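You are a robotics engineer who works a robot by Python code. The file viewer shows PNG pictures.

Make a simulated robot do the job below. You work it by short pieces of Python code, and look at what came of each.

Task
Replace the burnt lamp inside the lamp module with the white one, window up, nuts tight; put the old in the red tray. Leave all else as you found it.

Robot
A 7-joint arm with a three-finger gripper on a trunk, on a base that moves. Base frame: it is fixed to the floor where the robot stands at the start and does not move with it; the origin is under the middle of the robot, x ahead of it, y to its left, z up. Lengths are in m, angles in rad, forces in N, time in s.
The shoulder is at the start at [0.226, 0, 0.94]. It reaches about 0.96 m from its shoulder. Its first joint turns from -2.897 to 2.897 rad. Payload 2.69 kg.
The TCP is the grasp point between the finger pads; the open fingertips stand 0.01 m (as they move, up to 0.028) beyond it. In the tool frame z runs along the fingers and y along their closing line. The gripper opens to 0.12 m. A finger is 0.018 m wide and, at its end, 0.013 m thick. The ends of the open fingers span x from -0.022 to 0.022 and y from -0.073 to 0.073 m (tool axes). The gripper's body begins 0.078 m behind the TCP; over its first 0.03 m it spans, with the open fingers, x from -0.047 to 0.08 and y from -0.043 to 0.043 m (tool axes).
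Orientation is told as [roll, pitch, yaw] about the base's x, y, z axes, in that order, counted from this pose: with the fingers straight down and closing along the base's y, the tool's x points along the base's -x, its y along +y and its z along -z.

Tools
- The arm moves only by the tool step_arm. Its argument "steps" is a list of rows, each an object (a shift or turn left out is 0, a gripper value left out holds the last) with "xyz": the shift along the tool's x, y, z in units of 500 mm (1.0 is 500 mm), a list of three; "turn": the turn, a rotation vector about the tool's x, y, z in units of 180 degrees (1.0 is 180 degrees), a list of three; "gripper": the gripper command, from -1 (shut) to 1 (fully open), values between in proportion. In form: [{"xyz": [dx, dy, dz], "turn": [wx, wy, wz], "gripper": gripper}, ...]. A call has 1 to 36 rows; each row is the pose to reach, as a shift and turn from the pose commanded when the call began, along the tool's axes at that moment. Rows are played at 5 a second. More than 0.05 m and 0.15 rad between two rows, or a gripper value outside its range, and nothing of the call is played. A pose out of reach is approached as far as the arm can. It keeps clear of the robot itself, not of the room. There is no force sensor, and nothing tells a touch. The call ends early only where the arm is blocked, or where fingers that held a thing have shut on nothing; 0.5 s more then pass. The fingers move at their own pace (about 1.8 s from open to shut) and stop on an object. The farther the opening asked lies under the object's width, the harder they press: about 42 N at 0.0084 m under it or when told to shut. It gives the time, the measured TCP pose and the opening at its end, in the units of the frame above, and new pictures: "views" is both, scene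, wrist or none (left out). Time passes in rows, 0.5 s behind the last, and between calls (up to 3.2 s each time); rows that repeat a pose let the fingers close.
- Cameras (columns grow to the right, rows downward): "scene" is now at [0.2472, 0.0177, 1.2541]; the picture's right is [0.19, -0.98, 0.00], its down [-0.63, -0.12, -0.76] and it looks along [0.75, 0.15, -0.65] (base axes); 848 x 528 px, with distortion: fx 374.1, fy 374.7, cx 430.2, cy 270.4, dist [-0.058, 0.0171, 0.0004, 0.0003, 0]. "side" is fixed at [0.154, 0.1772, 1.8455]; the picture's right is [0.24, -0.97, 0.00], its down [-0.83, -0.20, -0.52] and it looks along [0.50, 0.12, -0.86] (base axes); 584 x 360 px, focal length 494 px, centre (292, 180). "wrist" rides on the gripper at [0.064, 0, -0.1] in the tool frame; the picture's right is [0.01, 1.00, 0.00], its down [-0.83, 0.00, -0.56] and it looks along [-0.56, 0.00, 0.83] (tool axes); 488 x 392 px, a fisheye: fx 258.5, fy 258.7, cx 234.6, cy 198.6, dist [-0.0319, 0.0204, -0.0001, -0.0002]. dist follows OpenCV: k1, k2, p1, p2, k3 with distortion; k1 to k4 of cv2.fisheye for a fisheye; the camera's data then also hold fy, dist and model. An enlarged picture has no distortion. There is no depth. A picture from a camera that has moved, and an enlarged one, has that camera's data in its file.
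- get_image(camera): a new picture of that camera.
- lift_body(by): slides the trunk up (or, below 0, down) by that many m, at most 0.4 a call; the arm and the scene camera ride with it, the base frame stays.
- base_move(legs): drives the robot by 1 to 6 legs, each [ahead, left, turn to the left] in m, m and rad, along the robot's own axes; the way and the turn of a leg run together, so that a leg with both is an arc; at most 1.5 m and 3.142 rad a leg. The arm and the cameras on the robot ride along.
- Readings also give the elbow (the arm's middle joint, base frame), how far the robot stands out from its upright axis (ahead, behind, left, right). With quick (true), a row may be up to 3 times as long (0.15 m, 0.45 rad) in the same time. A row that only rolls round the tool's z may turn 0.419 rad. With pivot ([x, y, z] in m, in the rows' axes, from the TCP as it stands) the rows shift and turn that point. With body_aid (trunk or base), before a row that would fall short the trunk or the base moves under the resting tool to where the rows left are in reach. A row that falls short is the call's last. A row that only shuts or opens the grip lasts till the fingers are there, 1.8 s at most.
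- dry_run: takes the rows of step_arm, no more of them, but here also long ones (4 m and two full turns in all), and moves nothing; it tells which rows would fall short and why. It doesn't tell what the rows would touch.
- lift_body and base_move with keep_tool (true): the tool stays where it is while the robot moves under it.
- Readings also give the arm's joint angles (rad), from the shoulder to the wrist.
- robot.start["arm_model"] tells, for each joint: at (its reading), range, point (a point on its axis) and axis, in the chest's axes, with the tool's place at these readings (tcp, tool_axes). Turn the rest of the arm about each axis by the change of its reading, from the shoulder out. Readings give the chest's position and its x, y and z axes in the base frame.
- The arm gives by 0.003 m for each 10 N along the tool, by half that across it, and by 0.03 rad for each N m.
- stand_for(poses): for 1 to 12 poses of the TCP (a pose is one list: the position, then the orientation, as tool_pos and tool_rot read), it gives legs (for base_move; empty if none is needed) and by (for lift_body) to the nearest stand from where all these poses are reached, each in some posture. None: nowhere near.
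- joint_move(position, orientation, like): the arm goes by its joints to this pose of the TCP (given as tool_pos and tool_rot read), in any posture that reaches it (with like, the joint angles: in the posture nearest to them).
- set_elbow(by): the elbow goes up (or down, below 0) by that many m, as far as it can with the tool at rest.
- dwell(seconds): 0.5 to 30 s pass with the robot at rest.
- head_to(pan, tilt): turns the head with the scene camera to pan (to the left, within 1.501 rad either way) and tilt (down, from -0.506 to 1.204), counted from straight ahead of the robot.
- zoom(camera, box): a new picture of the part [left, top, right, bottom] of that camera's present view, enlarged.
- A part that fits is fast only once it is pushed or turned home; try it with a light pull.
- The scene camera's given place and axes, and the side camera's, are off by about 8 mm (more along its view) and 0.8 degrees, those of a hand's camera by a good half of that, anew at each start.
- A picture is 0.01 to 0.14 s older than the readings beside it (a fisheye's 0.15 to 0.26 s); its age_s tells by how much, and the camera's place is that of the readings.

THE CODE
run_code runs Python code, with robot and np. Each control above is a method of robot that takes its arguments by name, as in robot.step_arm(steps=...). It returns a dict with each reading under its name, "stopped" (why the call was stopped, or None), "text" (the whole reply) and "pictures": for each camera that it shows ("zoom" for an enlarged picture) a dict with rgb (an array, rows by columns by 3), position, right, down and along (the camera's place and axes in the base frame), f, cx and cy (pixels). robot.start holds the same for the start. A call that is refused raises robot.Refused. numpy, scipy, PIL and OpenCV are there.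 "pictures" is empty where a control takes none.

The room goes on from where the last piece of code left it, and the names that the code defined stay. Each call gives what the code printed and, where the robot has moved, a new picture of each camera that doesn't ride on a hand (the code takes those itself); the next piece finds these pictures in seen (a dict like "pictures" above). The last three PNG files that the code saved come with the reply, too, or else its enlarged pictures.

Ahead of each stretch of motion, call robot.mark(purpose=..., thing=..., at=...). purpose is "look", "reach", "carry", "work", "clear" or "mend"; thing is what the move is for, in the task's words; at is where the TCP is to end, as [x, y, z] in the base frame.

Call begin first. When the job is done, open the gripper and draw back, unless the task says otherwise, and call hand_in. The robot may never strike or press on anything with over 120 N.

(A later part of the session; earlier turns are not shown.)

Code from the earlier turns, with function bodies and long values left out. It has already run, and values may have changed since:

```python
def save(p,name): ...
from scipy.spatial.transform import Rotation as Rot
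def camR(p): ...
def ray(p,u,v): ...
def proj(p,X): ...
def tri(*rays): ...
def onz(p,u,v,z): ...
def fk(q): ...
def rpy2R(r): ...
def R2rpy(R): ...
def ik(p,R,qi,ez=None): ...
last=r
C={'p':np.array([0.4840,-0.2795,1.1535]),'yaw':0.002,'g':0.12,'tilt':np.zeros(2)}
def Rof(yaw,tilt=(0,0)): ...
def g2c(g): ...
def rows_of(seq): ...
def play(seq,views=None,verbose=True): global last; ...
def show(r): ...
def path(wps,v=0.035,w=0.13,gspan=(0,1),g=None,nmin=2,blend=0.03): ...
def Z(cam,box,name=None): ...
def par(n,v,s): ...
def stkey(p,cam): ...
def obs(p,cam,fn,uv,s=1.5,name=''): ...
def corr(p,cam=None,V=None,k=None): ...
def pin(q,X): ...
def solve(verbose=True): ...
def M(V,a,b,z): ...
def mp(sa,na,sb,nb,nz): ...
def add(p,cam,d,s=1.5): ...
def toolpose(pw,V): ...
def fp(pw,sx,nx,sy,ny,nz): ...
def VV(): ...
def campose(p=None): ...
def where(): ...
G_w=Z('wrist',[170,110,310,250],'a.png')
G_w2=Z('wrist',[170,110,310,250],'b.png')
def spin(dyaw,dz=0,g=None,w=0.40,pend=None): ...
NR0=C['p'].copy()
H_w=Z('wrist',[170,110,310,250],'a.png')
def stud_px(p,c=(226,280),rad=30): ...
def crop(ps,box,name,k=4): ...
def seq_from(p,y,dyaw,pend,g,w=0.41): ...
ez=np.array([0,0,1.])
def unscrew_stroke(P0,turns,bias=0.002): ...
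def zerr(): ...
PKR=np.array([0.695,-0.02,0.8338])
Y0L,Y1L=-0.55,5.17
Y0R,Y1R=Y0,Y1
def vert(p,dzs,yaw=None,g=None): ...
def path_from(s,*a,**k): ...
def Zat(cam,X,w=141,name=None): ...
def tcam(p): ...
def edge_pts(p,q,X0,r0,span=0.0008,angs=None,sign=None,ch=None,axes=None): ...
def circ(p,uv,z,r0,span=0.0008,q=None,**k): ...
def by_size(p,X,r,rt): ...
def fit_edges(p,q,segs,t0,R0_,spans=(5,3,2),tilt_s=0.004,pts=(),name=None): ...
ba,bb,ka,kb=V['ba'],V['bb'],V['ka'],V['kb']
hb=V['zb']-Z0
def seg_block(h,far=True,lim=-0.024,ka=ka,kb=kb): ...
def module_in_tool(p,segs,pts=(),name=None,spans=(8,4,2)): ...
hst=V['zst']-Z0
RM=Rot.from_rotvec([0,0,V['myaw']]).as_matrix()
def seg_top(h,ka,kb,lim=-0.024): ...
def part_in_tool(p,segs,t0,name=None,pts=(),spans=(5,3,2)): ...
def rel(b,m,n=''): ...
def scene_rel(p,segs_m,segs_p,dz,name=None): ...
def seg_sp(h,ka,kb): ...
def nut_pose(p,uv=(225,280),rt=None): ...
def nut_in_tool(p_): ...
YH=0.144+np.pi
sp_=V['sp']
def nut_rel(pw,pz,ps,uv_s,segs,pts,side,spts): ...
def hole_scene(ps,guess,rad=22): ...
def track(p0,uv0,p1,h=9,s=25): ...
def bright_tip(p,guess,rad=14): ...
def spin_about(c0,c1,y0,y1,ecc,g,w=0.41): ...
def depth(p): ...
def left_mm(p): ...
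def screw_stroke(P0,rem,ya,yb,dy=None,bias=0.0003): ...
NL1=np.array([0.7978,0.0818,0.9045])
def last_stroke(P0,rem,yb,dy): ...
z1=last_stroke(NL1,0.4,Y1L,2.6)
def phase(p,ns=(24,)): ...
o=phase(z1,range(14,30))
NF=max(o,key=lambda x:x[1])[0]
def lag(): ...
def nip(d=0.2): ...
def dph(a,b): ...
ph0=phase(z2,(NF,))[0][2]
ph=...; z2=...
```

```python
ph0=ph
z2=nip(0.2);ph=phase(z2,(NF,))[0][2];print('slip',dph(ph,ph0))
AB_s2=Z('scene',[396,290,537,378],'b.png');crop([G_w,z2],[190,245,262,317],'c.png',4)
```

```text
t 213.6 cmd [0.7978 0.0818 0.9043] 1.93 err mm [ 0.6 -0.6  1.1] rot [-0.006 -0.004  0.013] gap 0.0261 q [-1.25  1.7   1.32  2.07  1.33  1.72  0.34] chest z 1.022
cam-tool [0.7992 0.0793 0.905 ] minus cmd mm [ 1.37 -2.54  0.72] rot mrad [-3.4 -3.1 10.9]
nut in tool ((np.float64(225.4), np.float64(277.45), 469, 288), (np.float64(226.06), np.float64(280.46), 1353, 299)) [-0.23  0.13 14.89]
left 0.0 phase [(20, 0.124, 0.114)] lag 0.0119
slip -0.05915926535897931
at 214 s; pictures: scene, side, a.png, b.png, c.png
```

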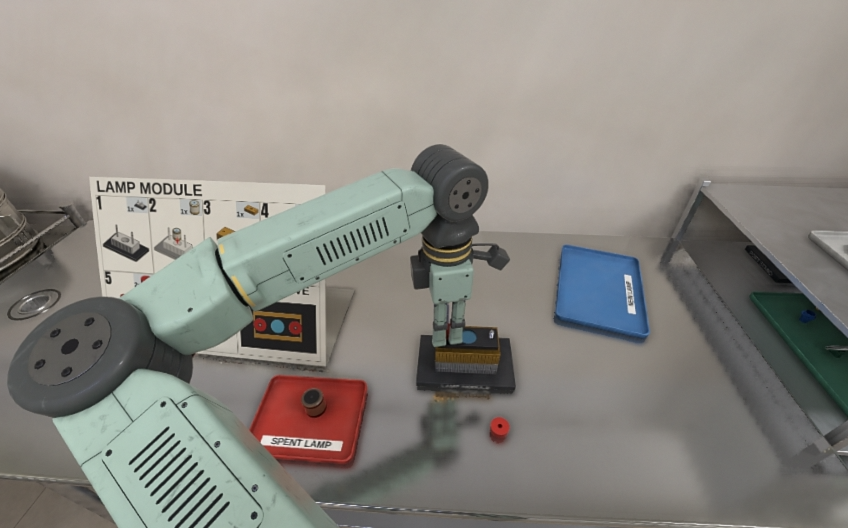

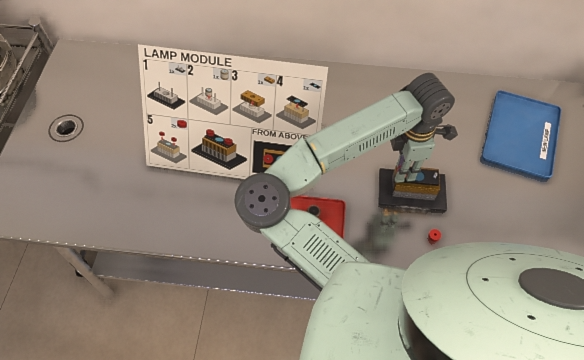

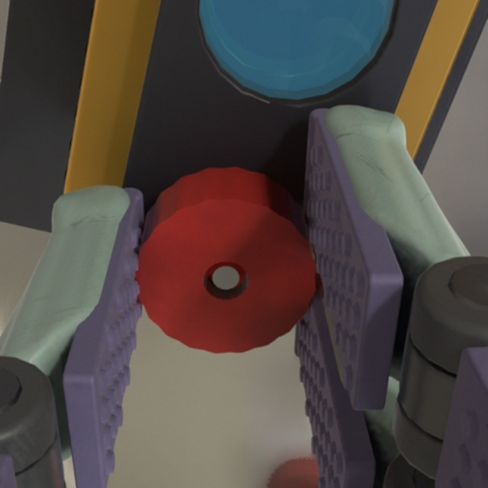

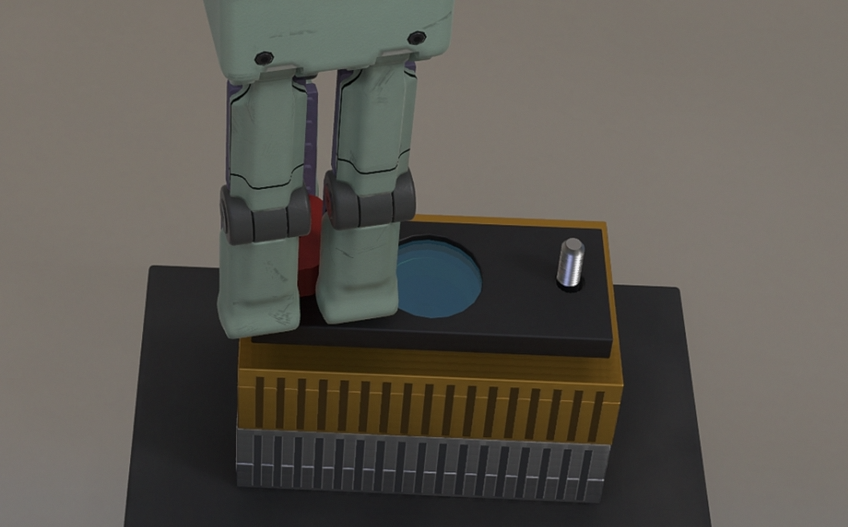

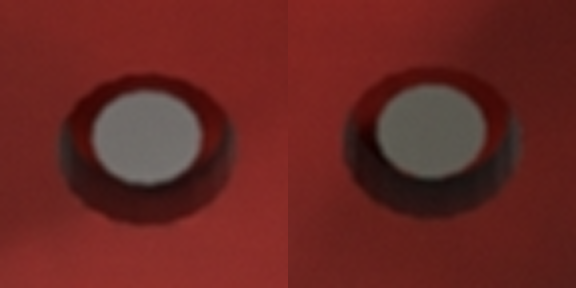

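```python
ph0=ph
z2=nip(0.2);ph=phase(z2,(NF,))[0][2];print('slip',dph(ph,ph0))
AB_s2=Z('scene',[396,290,537,378],'b.png');crop([G_w,z2],[190,245,262,317],'c.png',4)
```

```text
t 214.5 cmd [0.7978 0.0818 0.9043] 1.73 err mm [ 1.  -0.9 -0.1] rot [ 0.001 -0.002  0.006] gap 0.0261 q [-1.26  1.74  1.34  2.07  1.31  1.68  0.56] chest z 1.0218
cam-tool [0.7989 0.0802 0.9048] minus cmd mm [ 1.08 -1.61  0.49] rot mrad [ 1.7 -1.6  9. ]
nut in tool ((np.float64(226.01), np.float64(273.02), 484, 284), (np.float64(228.47), np.float64(276.6), 1486, 301)) [ 0.57  0.21 14.88]
left 0.24 phase [(20, 0.124, -0.09)] lag 0.0075
slip 0.1101592653589793
at 214 s; pictures: scene, side, a.png, b.png, c.png
```

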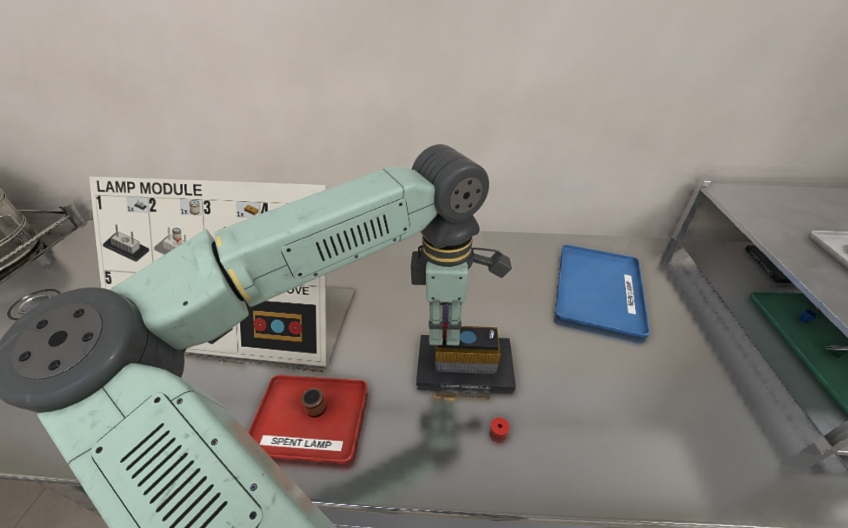

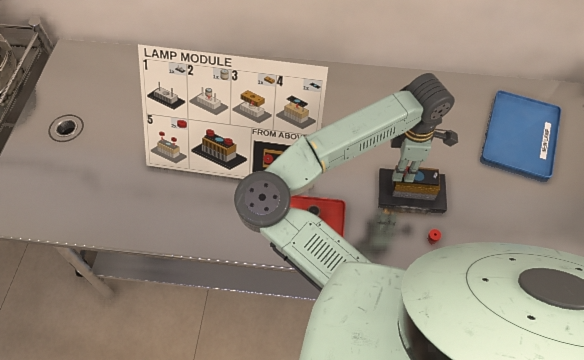

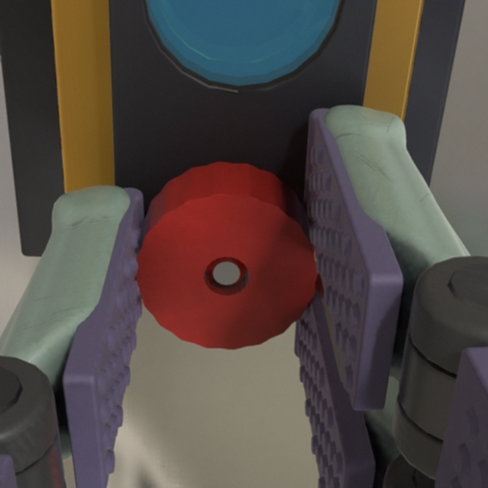

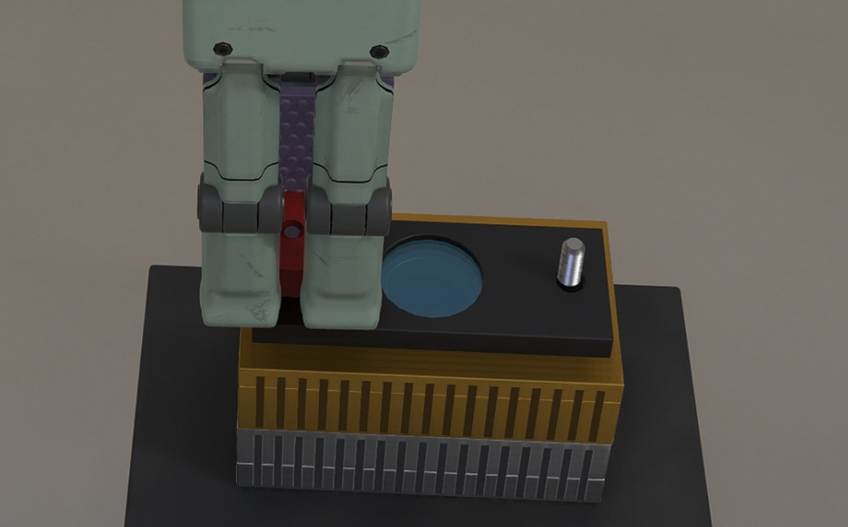

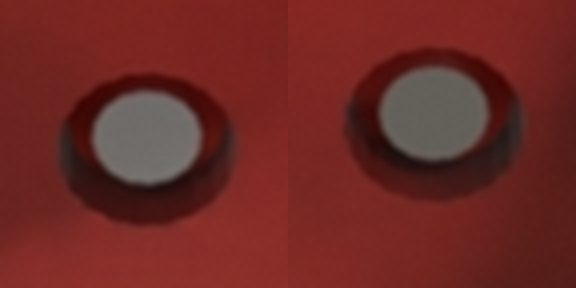

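```python
p=C['p'].copy();y=C['yaw']
robot.mark(purpose='clear',thing='left nut',at=(p+ez*0.04).tolist())
r=play([(p,y,0.046)])
zL=Z('wrist',[170,110,310,250],'c.png');print(left_mm(zL),phase(zL,(NF,)))
robot.mark(purpose='reach',thing='right nut',at=PKR.tolist())
tg=PKR+np.array([-0.0005,0,0])
seq=path([((p[0],p[1],0.958),y+0.05),((tg[0],tg[1],0.945),2.2),(tg+ez*0.008,2.4)],v=0.03,blend=0.03)+[(tg+ez*0.0003,2.4,0.046)]
r=play(seq);where()
K2=Z('wrist',[170,110,310,250],'a.png');Xn=nut_in_tool(K2)
```

```text
t 215.2 cmd [0.7978 0.0818 0.9043] 1.73 err mm [ 0.4 -0.8 -0.4] rot [ 0.001 -0.001 -0.   ] gap 0.0463 q [-1.26  1.74  1.34  2.08  1.31  1.68  0.56] chest z 1.0219
-0.04835984173720106 [(20, 0.126, -0.108)]
t 218.1 cmd [ 0.6945 -0.02    0.8316] 2.4 err mm [-0.4 -2.9  1.6] rot [ 0.003  0.002 -0.002] gap 0.0458 q [-1.18  1.83  1.49  2.47  1.35  1.42 -0.53] chest z 1.0218
cam-tool [ 0.6939 -0.0221  0.8328] minus cmd mm [-0.61 -2.1   1.22] rot mrad [ 2.7  4.3 -2.3]
nut in tool (None, (np.float64(221.95), np.float64(260.94), 629, 272)) [ 6.19 -0.17  9.23]
at 218 s; pictures: scene, side, c.png, a.png
```

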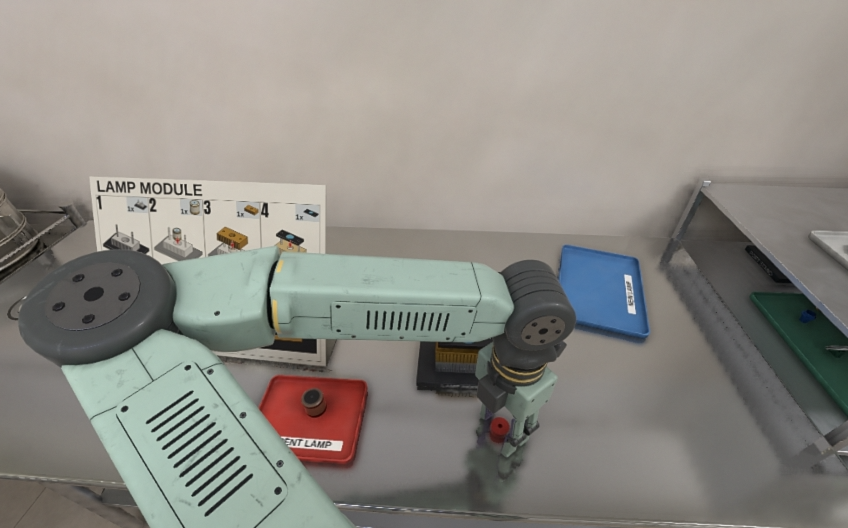

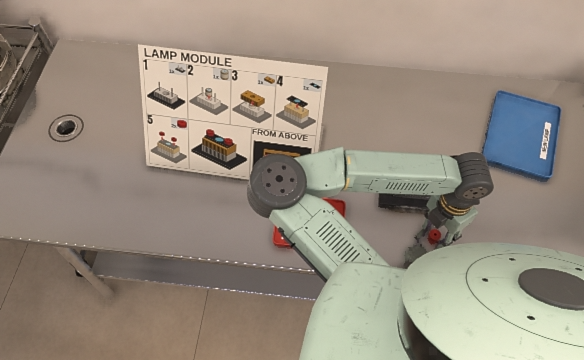

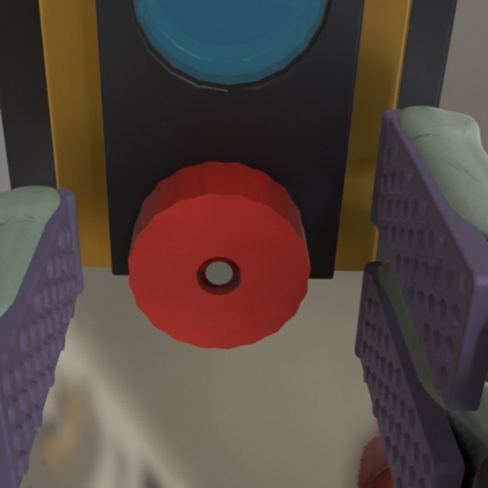

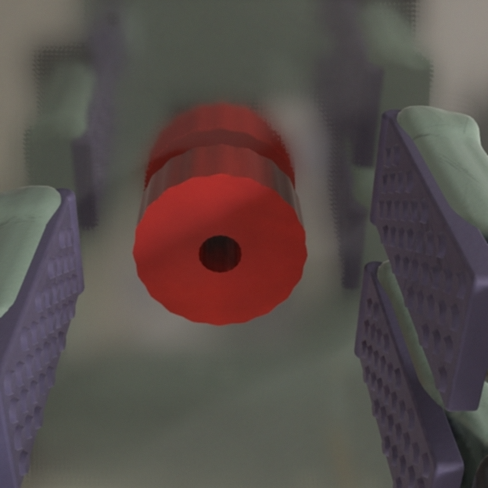

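```python
q=tcam(K2);angs=np.r_[np.linspace(-0.9,0.9,25),np.pi+np.linspace(-0.9,0.9,25)]
o=circ(K2,(220,253.5),0.0146,0.0128,span=0.0007,angs=angs);Xn=by_size(K2,o[0],o[1],0.01354);print(o,Xn)
d=Xn-np.array([-0.0003,0.0001,0.0148]);assert np.abs(d).max()<0.008
d=d*np.array([0.9,0.9,0.6]);d[2]=min(d[2],0.003)
p=C['p']+Rof(C['yaw'])@d;y=C['yaw']
r=play([(p,y,0.04),(p,y,0.016),(p,y,0.016)]);where()
K3=Z('wrist',[170,110,310,250],'a.png');Xn=nut_in_tool(K3)
assert 0.024<last['finger_gap']<0.028 and abs(Xn[0])<0.0025 and abs(Xn[2]-0.0148)<0.003
robot.mark(purpose='carry',thing='right nut',at=(NR0+ez*0.005).tolist())
HR=NR0+np.array([0.0012,0.0002,0])-Rof(YH)@np.array([Xn[0],Xn[1],Xn[2]-0.0146])
seq=vert(p,[0.004])
seq+=path_from(seq[-1],[((p[0],p[1],0.95),2.75),((HR[0],HR[1],0.955),YH-0.05),(HR+ez*0.025,YH)],v=0.028,blend=0.03)+vert(HR,[0.019,0.0175],yaw=YH)
r=play(seq);where()
AA_w=Z('wrist',[100,30,340,270],'a.png');AA_s=Z('scene',[396,290,537,378],'b.png');AA_z=Z('wrist',[170,110,310,250],'c.png');Xn=nut_in_tool(AA_z)
```

```text
(array([ 0.0046, -0.0008,  0.0146]), np.float64(0.012681888674990921), np.float64(7.37656374250233e-05), 50) [ 0.0004 -0.0008  0.0218]
t 219.4 cmd [ 0.6955 -0.0199  0.8286] 2.4 err mm [-0.4 -1.6  0.5] rot [ 0.001  0.    -0.002] gap 0.0255 q [-1.19  1.82  1.5   2.47  1.36  1.42 -0.53] chest z 1.0218
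cam-tool [ 0.6943 -0.0217  0.8301] minus cmd mm [-1.19 -1.81  1.48] rot mrad [ 2.   2.  -4.2]
nut in tool (None, (np.float64(224.55), np.float64(284.64), 1368, 304)) [-0.16  0.01 13.47]
t 222.5 cmd [0.8101 0.0082 0.921 ] 3.286 err mm [ 0.4 -0.5 -2.1] rot [0.    0.005 0.001] gap 0.0255 q [-1.1   1.9   1.4   2.04  1.2   1.57 -1.11] chest z 1.0216
cam-tool [0.8117 0.0086 0.9202] minus cmd mm [ 1.57  0.33 -0.85] rot mrad [-0.4  4.4 -2.7]
nut in tool (None, (np.float64(224.68), np.float64(284.66), 1388, 304)) [-0.09  0.01 13.3 ]
at 222 s; pictures: scene, side, a.png, b.png, c.png
```

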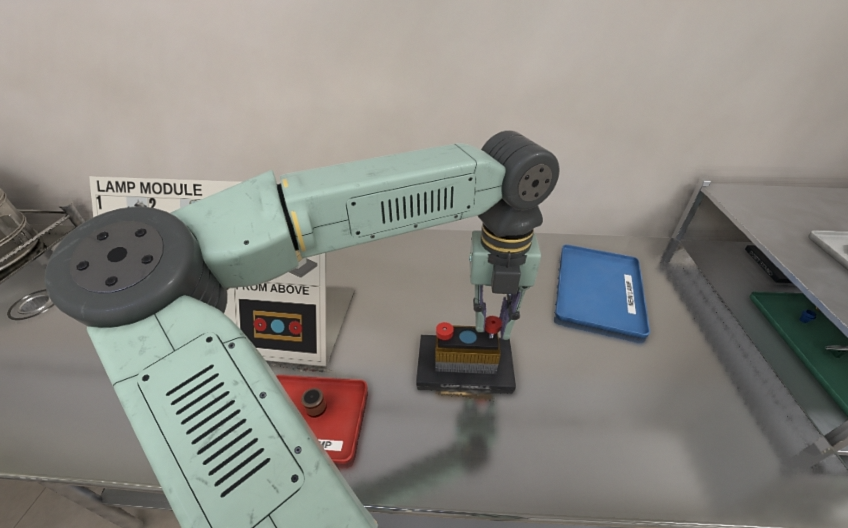

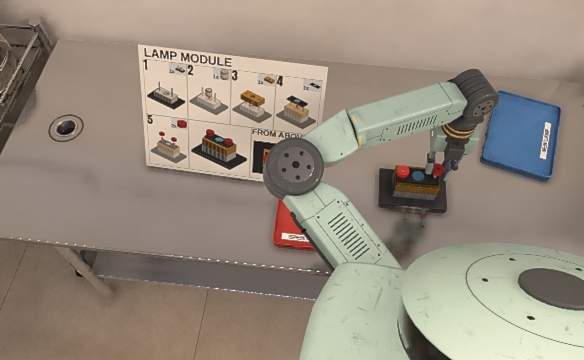

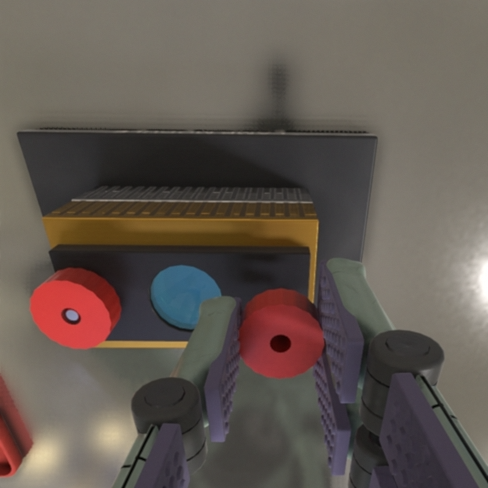

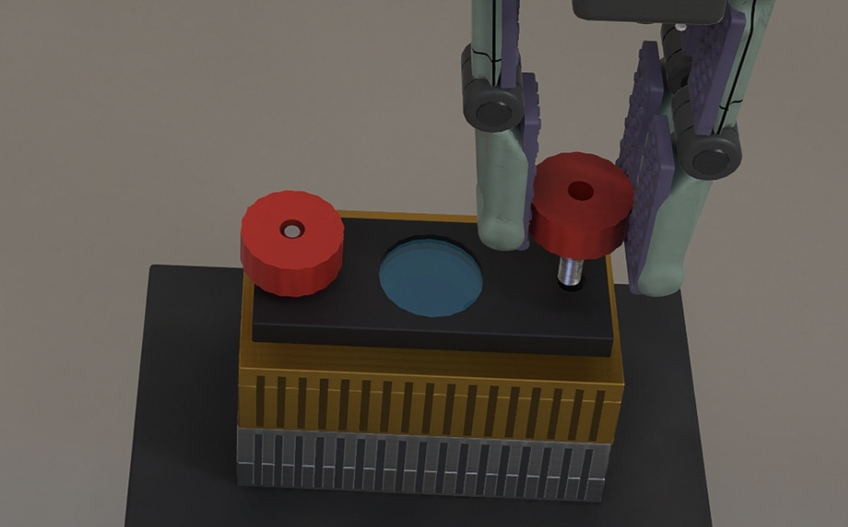

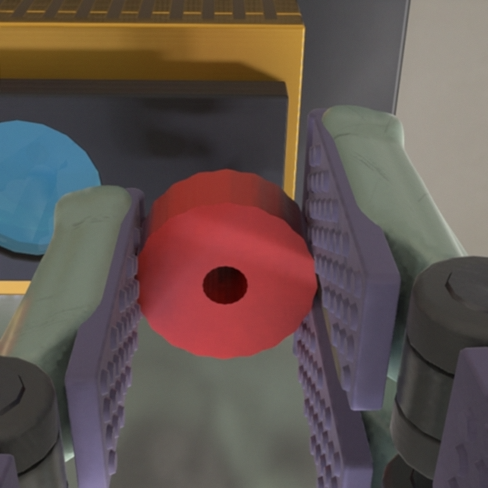

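```python
SEG_HR=[((ba,bb-.004,hb),(ba,-bb+.004,hb)),((ba-.004,-bb,hb),(-0.01,-bb,hb)),((ba-.004,bb,hb),(ba-.04,bb,hb))]
def grey_c(p,guess,rad=12):
    im=p['rgb'].astype(float);yy,xx=np.mgrid[:im.shape[0],:im.shape[1]]
    for i in range(2):
        k=((xx-guess[0])**2+(yy-guess[1])**2<rad**2)&(im[...,1]>0.72*im[...,0])&(im[...,1]>70);guess=(xx[k].mean(),yy[k].mean())
    return guess
def right_rel(w,z,s,gw,gs):
    a=grey_c(w,gw,16);b=grey_c(s,(292,231));h=hole_scene(s,gs);print(np.round(a,1),np.round(b,1),np.round(h,1))
    return nut_rel(w,z,s,h,SEG_HR,[((0,sp_,hst),a)],-1,[((0,sp_,hst),b)])
X,m=right_rel(AA_w,AA_z,AA_s,(72,315),(581,190))
```

```text
[ 71.5 315.1] [291.9 230.9] [580.4 190.4]
module origin in tool mm [ -0.44 -36.71  81.35] axis [-0.0119 -0.0011 -0.9999] long [ 0.0004 -1.      0.0011] res 0.16 67
nut in tool (None, (np.float64(224.68), np.float64(284.66), 1388, 304)) [-0.09  0.01 13.3 ]
nut top from stud tip mm: two views [ 0.89  0.27 19.31] [0.0001, 0.0001] wrist only [ 1.17  0.37 19.85]
at 222 s; pictures: a.png
```

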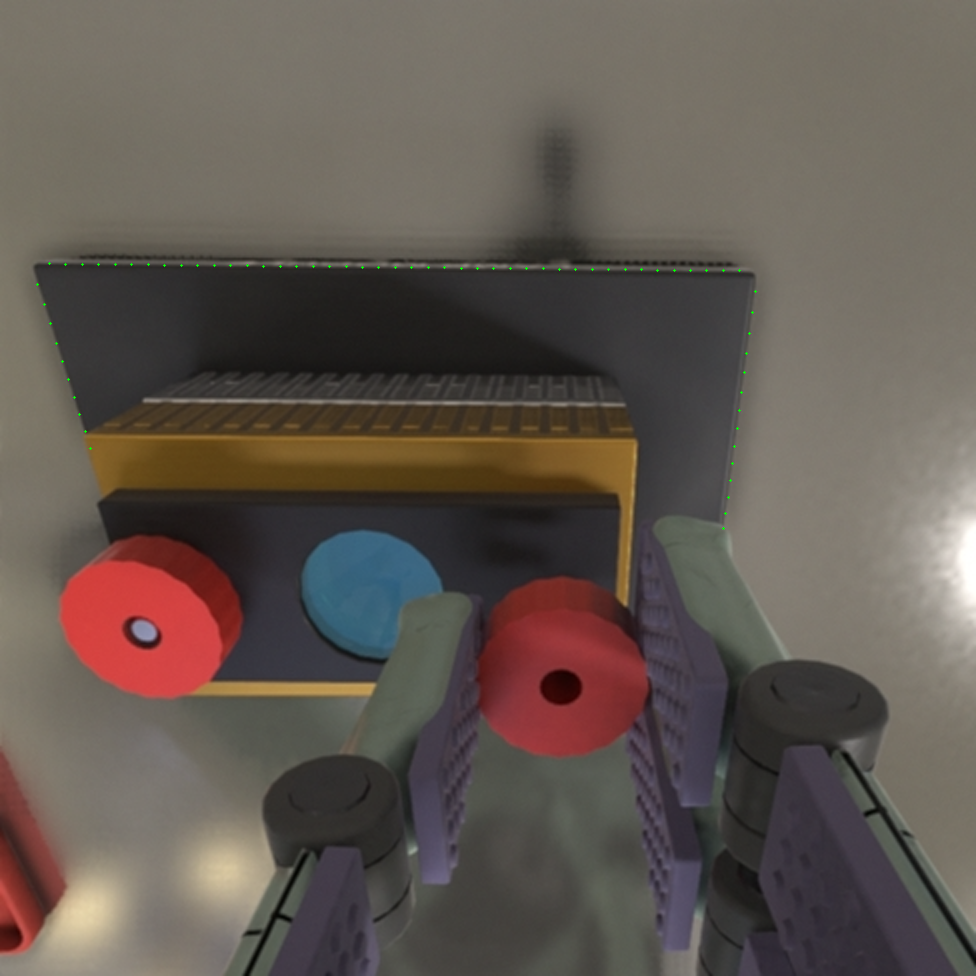

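```python
p=C['p']-RM@np.array([X[0],X[1],0])*0.9
r=play(vert(p,[-0.0015,-0.0035,-0.0055,-0.008]));where()
AB_w=Z('wrist',[100,30,340,270]);AB_s=Z('scene',[396,290,537,378],'b.png');AB_z=Z('wrist',[170,110,310,250],'c.png')
X,m=right_rel(AB_w,AB_z,AB_s,(59,326),(578,212))
```

```text
t 223.7 cmd [0.8093 0.0079 0.913 ] 3.286 err mm [ 0.3  1.6 -1.2] rot [0.001 0.003 0.001] gap 0.0255 q [-1.1   1.89  1.41  2.05  1.21  1.56 -1.12] chest z 1.0216
cam-tool [0.8095 0.0089 0.9133] minus cmd mm [0.11 0.98 0.22] rot mrad [ 0.1  2.6 -1.8]
[ 59.1 324.5] [292. 231.] [576.4 214.1]
module origin in tool mm [  1.21 -36.51  72.5 ] axis [-0.0073 -0.0029 -1.    ] long [-0.009  -1.      0.0029] res 0.3 70
nut in tool (None, (np.float64(224.67), np.float64(284.71), 1384, 304)) [-0.09  0.   13.28]
nut top from stud tip mm: two views [-0.55  0.54 11.85] [0.0001, 0.0001] wrist only [-1.19  0.49 10.97]
at 224 s; pictures: scene, side, b.png, c.png, a.png
```

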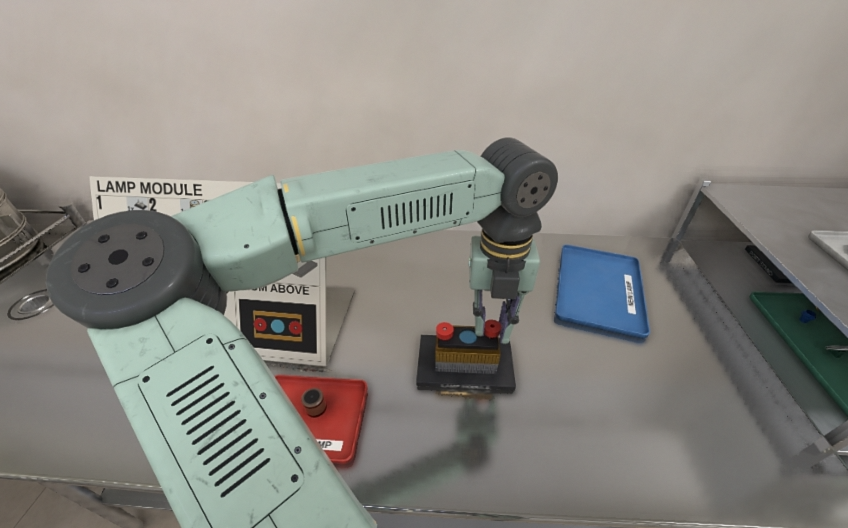

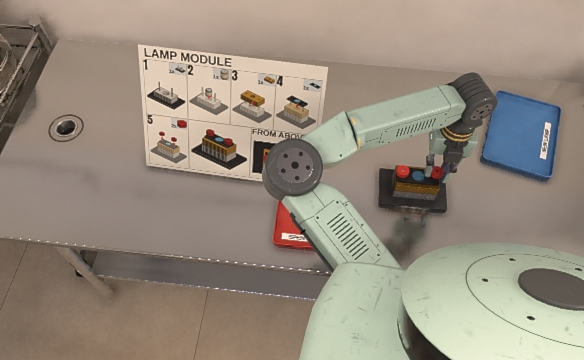

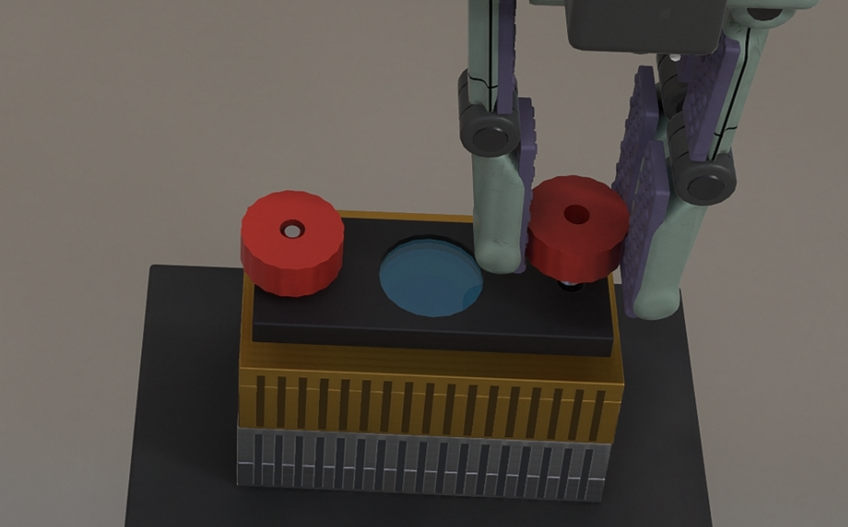

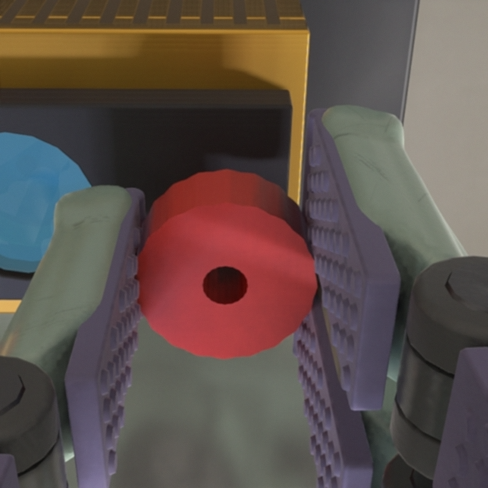

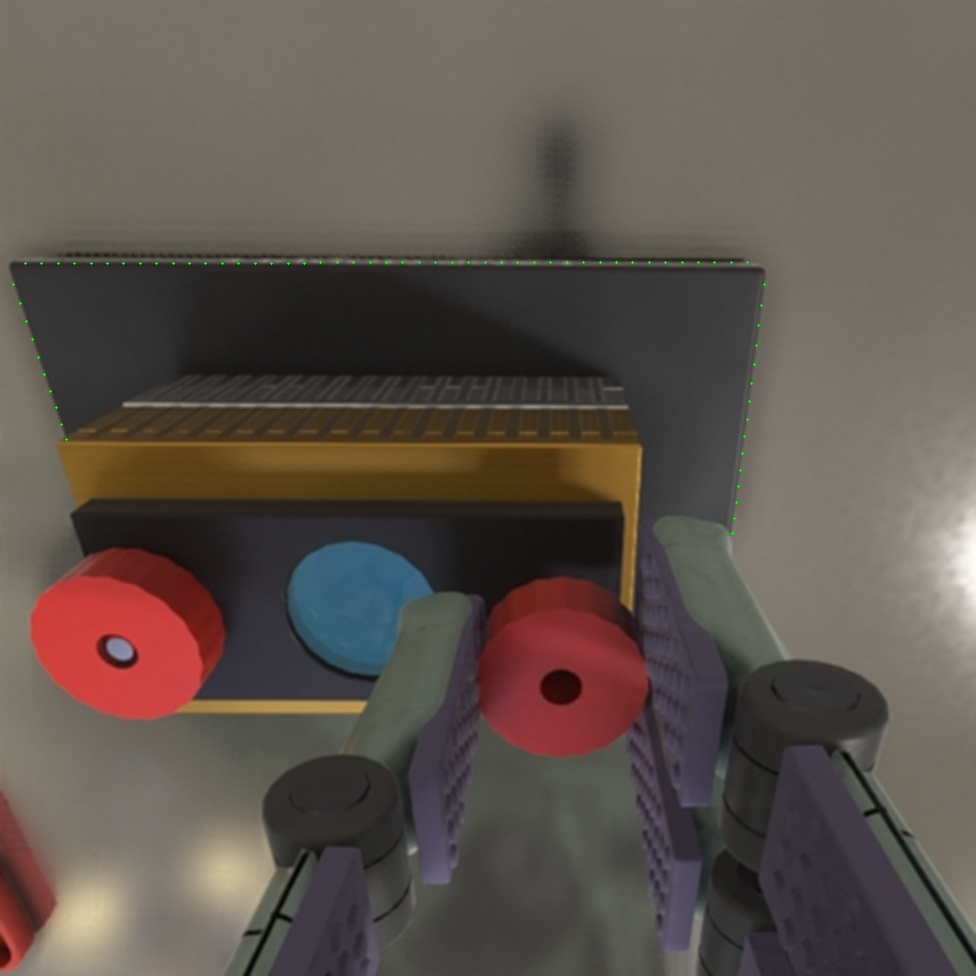

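```python
NR1=np.array([0.8090,0.0079,0.9045])
robot.mark(purpose='work',thing='right nut',at=NR1.tolist())
c0=C['p']+np.array([0.0003,-0.0003,-0.0015]);c1=np.array([0.8091,0.0078,0.9054]);c2=np.array([0.8089,0.0079,0.9043])
seq=[(c0,YH,0.016)]+spin_about(c0,c1,YH,Y1R,(0,0),0.016,w=0.3)+spin_about(c1,c2,Y1R,Y0R,(0,0),0.016)
r=play(seq);where()
AB_s=Z('scene',[396,290,537,378],'b.png');AB_z=Z('wrist',[170,110,310,250],'a.png');nut_in_tool(AB_z);crop([AB_z],[190,250,262,322],'c.png',4);print(left_mm(AB_z))
```

```text
t 228.6 cmd [0.8089 0.0079 0.9043] -0.72 err mm [ 1.  -2.3  1.2] rot [-0.002 -0.005 -0.006] gap 0.0261 q [-1.06  1.7   1.32  2.06  1.34  1.72  2.83] chest z 1.0215
cam-tool [0.8102 0.007  0.9055] minus cmd mm [ 1.34 -0.89  1.19] rot mrad [-6.7 -8.4 -6.9]
nut in tool ((np.float64(226.01), np.float64(268.97), 288, 276), (np.float64(225.8), np.float64(280.76), 1431, 300)) [ 0.83  0.25 13.03]
3.2286573924450708
at 229 s; pictures: scene, side, b.png, a.png, c.png
```

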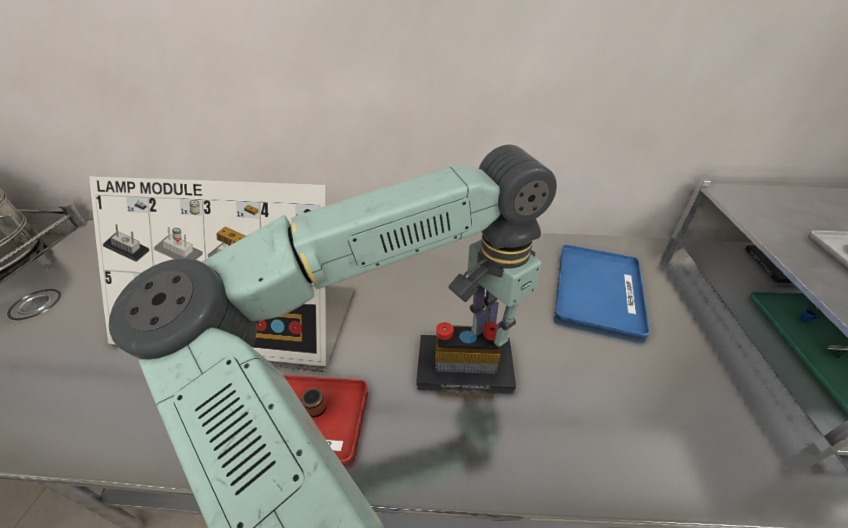

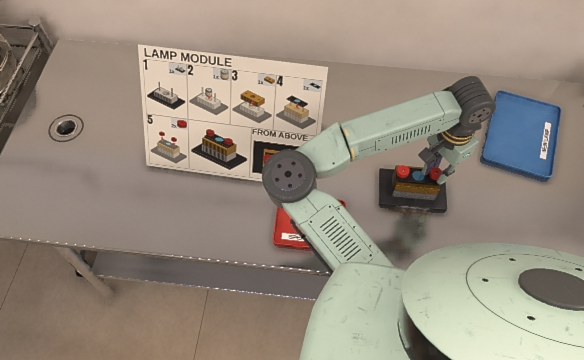

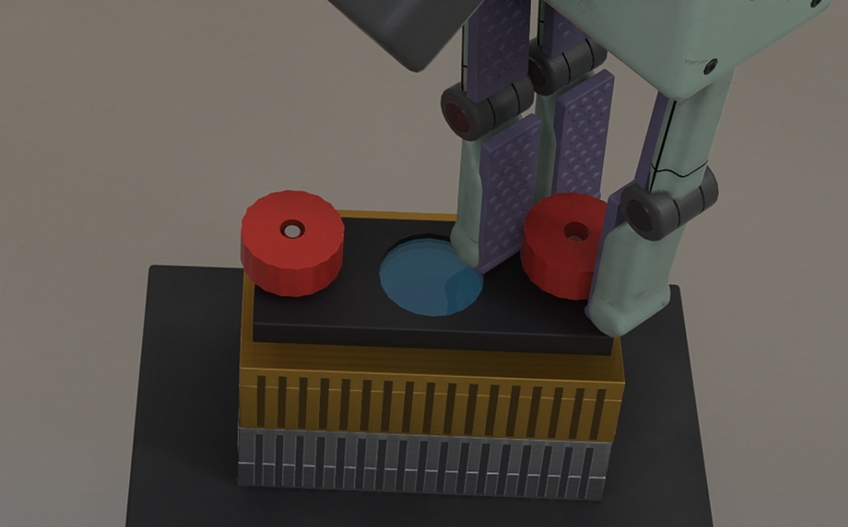

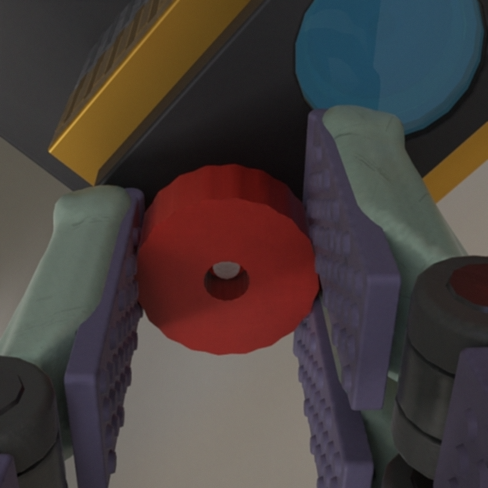

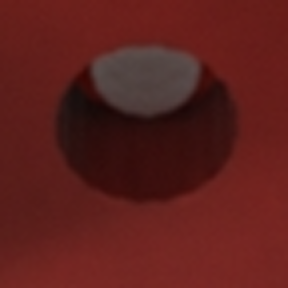

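```python
NR1=np.array([0.8087,0.0080,0.9045])
rem=3.2;zs=[]
for i in range(3):
    z=screw_stroke(NR1,rem,Y0R,Y1R);zs.append(z);rem-=0.91
    if last['stopped'] or abs(left_mm(z)-rem)>0.45:break
crop(zs,[190,245,262,317],'c.png',4);AB_s=Z('scene',[396,290,537,378],'b.png');print(phase(z,(NF,)))
```

```text
t 237.0 cmd [0.8087 0.008  0.9065] -0.72 err mm [ 0.1 -2.1  0.3] rot [ 0.    -0.003 -0.004] gap 0.0261 q [-1.06  1.69  1.31  2.06  1.34  1.74  2.83] chest z 1.0214
cam-tool [0.8082 0.0082 0.9086] minus cmd mm [-0.46  0.2   2.09] rot mrad [-1.8 -2.3 -6.9]
nut in tool ((np.float64(225.98), np.float64(265.78), 409, 275), (np.float64(225.58), np.float64(274.85), 1377, 293)) [ 0.18  0.24 15.7 ]
left mm 2.16
t 245.3 cmd [0.8087 0.008  0.9056] -0.72 err mm [ 1.   0.5 -0.2] rot [ 0.004 -0.001 -0.006] gap 0.0261 q [-1.05  1.68  1.3   2.06  1.35  1.76  2.82] chest z 1.0214
cam-tool [0.8094 0.0085 0.9055] minus cmd mm [ 0.7   0.46 -0.12] rot mrad [ 2.2 -3.2 -7.5]
nut in tool ((np.float64(225.66), np.float64(272.1), 473, 283), (np.float64(225.22), np.float64(279.2), 1373, 298)) [-0.19  0.21 15.05]
left mm 1.26
t 253.7 cmd [0.8087 0.008  0.9047] -0.72 err mm [-0.8 -0.3 -1.3] rot [-0.     0.001 -0.006] gap 0.0261 q [-1.05  1.66  1.3   2.06  1.36  1.77  2.82] chest z 1.022
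cam-tool [0.8078 0.0085 0.9052] minus cmd mm [-0.89  0.49  0.52] rot mrad [-0.2  2.2 -6.3]
nut in tool ((np.float64(225.36), np.float64(278.49), 497, 290), (np.float64(224.92), np.float64(282.64), 1369, 301)) [-0.28  0.09 14.26]
left mm 0.33
[(20, 0.126, -0.008)]
at 254 s; pictures: scene, side, a.png, c.png, b.png
```

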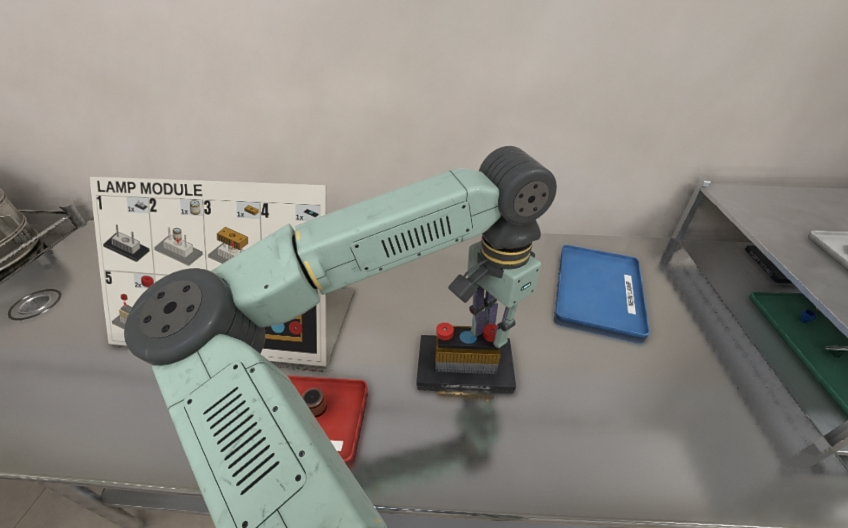

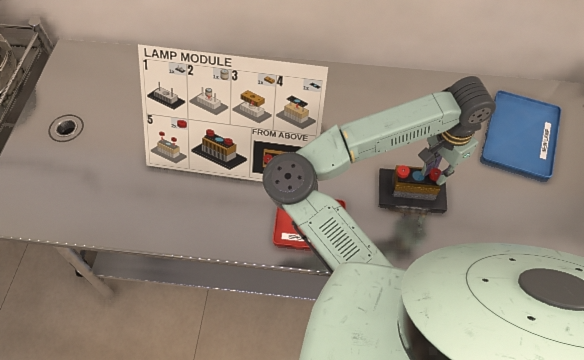

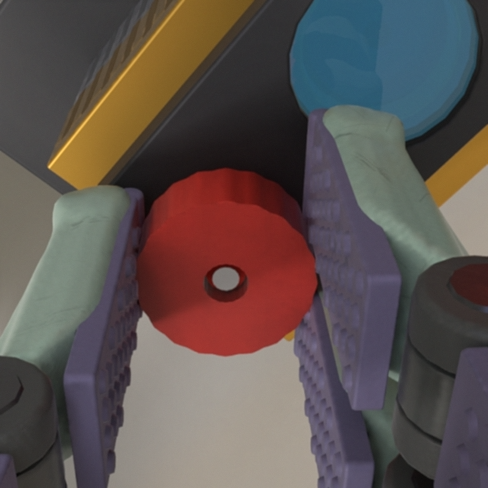

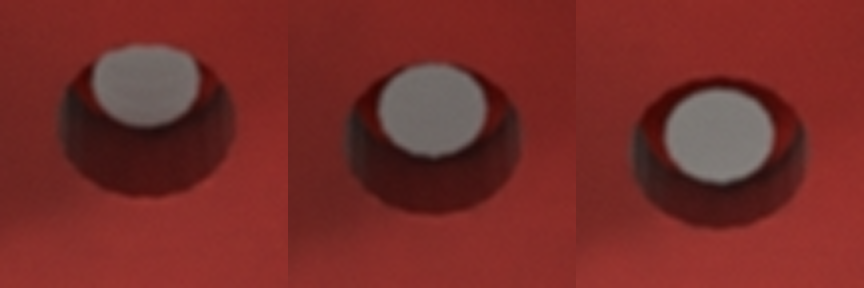

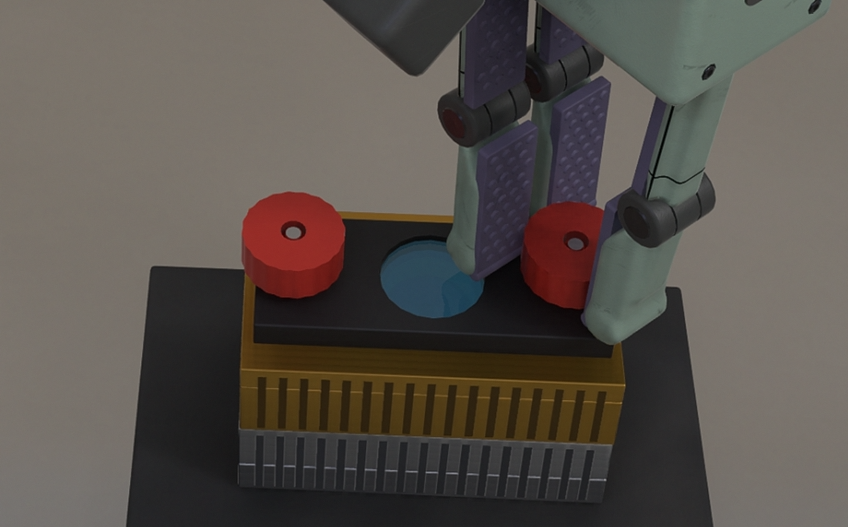

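```python
z1=last_stroke(NR1,0.4,3.7,3.3);ph0=phase(z1,(NF,))[0][2];print(ph0,lag())
for i in range(3):
    if last['stopped']:break
    z2=nip(0.2);ph=phase(z2,(NF,))[0][2];s=dph(ph+0.1,ph0)-0.1;print('slip',s);ph0=ph
    if s<-0.165:break
AB_s2=Z('scene',[396,290,537,378],'b.png');crop([G_w,z2],[190,245,262,317],'c.png',4)
```

```text
t 260.5 cmd [0.8087 0.008  0.9043] 0.4 err mm [-0.3 -0.5 -0.9] rot [-0.004  0.001  0.007] gap 0.0261 q [-1.07  1.72  1.33  2.06  1.32  1.7   1.7 ] chest z 1.0214
cam-tool [0.8089 0.0082 0.9049] minus cmd mm [0.2  0.18 0.6 ] rot mrad [-1.8 -0.8  5.9]
nut in tool ((np.float64(223.67), np.float64(277.05), 496, 288), (np.float64(223.41), np.float64(279.92), 1327, 299)) [-0.12 -0.05 14.74]
left mm -0.01
0.038 0.006470248873509903
t 261.2 cmd [0.8087 0.008  0.9043] 0.2 err mm [-0.6 -0.7 -0.8] rot [-0.001  0.002  0.011] gap 0.0261 q [-1.06  1.7   1.32  2.06  1.33  1.72  1.9 ] chest z 1.0213
cam-tool [0.8085 0.0065 0.9043] minus cmd mm [-0.23 -1.47  0.02] rot mrad [-0.8  1.2 10.4]
nut in tool ((np.float64(224.96), np.float64(277.51), 489, 289), (np.float64(224.78), np.float64(280.75), 1333, 299)) [-0.16  0.1  14.71]
left 0.07 phase [(20, 0.13, -0.063)] lag 0.0107
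slip -0.101
t 262.0 cmd [0.8087 0.008  0.9043] -0.0 err mm [-0.5 -0.7 -0.8] rot [-0.005  0.001  0.009] gap 0.0261 q [-1.07  1.74  1.35  2.06  1.31  1.68  2.11] chest z 1.0214
cam-tool [0.8086 0.0064 0.9058] minus cmd mm [-0.13 -1.63  1.49] rot mrad [-6.   0.2  7.5]
nut in tool ((np.float64(225.74), np.float64(277.45), 496, 289), (np.float64(225.82), np.float64(280.28), 1343, 299)) [-0.07  0.18 14.63]
left -0.06 phase [(20, 0.117, 0.089)] lag 0.0082
slip -0.16215926535897932
t 262.8 cmd [0.8087 0.008  0.9043] -0.2 err mm [-0.9 -0.5 -0.8] rot [-0.002  0.004  0.011] gap 0.0261 q [-1.07  1.72  1.34  2.06  1.32  1.7   2.3 ] chest z 1.0214
cam-tool [0.8078 0.0071 0.9052] minus cmd mm [-0.89 -0.86  0.89] rot mrad [-3.7  2.5 11.2]
nut in tool ((np.float64(225.86), np.float64(278.19), 487, 289), (np.float64(225.89), np.float64(281.18), 1346, 300)) [-0.3   0.21 14.73]
left -0.03 phase [(20, 0.129, -0.052)] lag 0.0111
slip -0.141
at 263 s; pictures: scene, side, a.png, b.png, c.png
```

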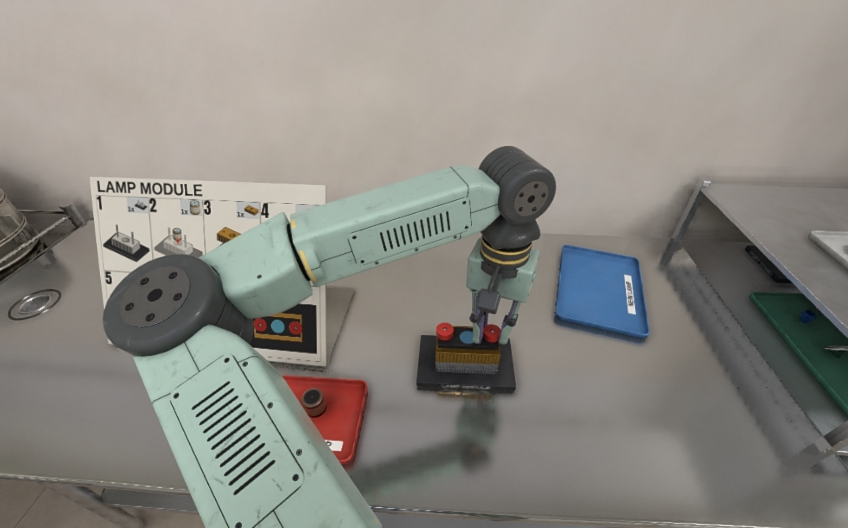

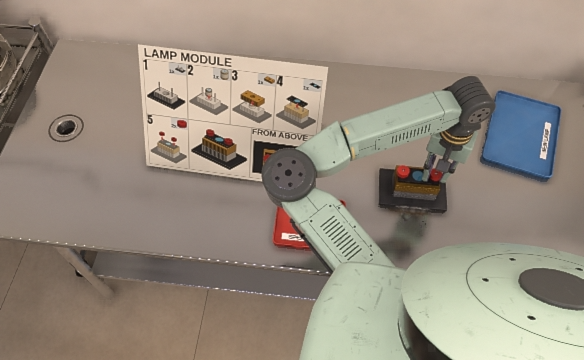

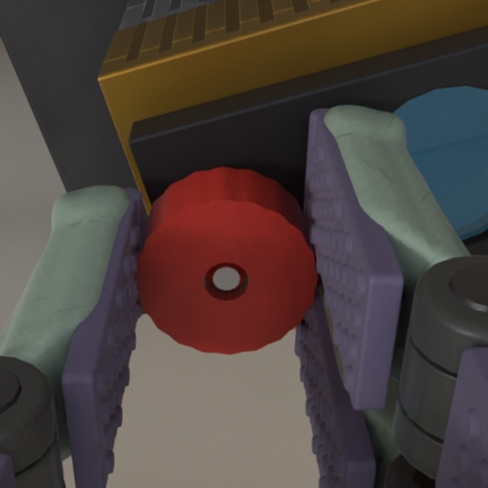

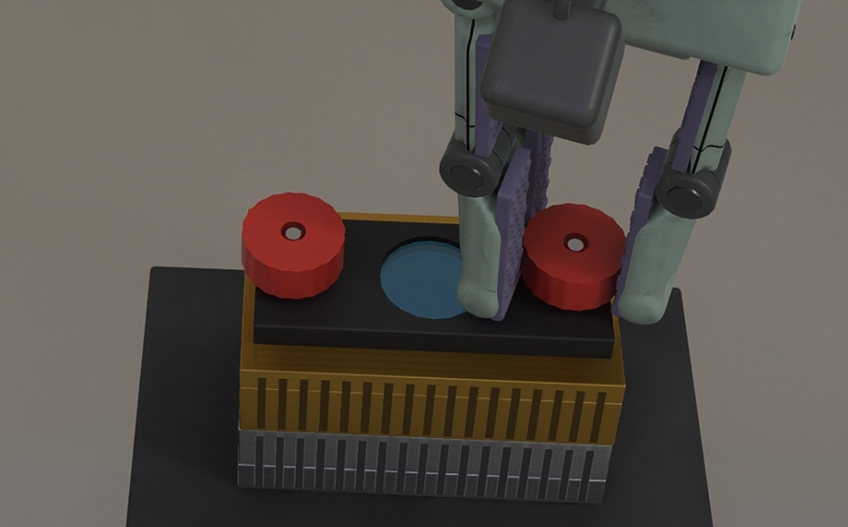

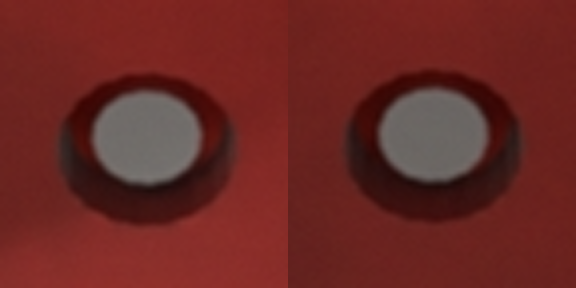

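```python
p=C['p'].copy();y=C['yaw'];END=np.array([0.72,-0.06,1.06])
robot.mark(purpose='clear',thing='right nut',at=END.tolist())
seq=[(p,y,0.045)]
seq+=path_from(seq[-1],[((p[0],p[1],0.99),y),(END,0.0)],v=0.035,blend=0.04,g=0.12,gspan=(0.3,1))
r=play(seq,'wrist');print(r['text'])
F_s=Z('scene',[396,310,537,398],'a.png');F_d=Z('side',[260,70,584,300],'b.png');F_w=Zat('wrist',[0.8036,0.044,0.87],w=110,name='c.png')
```

```text
t 265.4 cmd [ 0.72 -0.06  1.06] 0.0 err mm [-0.8 -0.7  0.7] rot [ 0.    -0.001  0.002] gap 0.1195 q [-1.03  2.01  1.    2.07  0.9   1.8   1.9 ] chest z 1.0211
time_s: 265.4
tool_pos: [0.7192, -0.0607, 1.0607]
tool_rot: [0.0, -0.001, 0.002]
finger_gap: 0.1195
joint angles: [-1.033, 2.012, 0.998, 2.066, 0.897, 1.799, 1.895]
elbow: [0.5839, 0.2595, 1.1912]
joints allow a turn about the tool's z of: [1.222, -4.887]
trunk travel left (down, up): [-0.598, 0.016]
robot x, y, heading: [0.1696, 0.0006, 0.002]
stands out: [0.597, 0.306, 0.321, 0.306]
chest position: [0.2962, 0.0003, 1.0211]
chest axes: [[1.0, 0.002, 0.0001], [-0.002, 1.0, 0.0001], [-0.0001, -0.0001, 1.0]]
head pan, tilt: [0.192, 0.702]
at 265 s; pictures: scene, side, a.png, b.png, c.png
```

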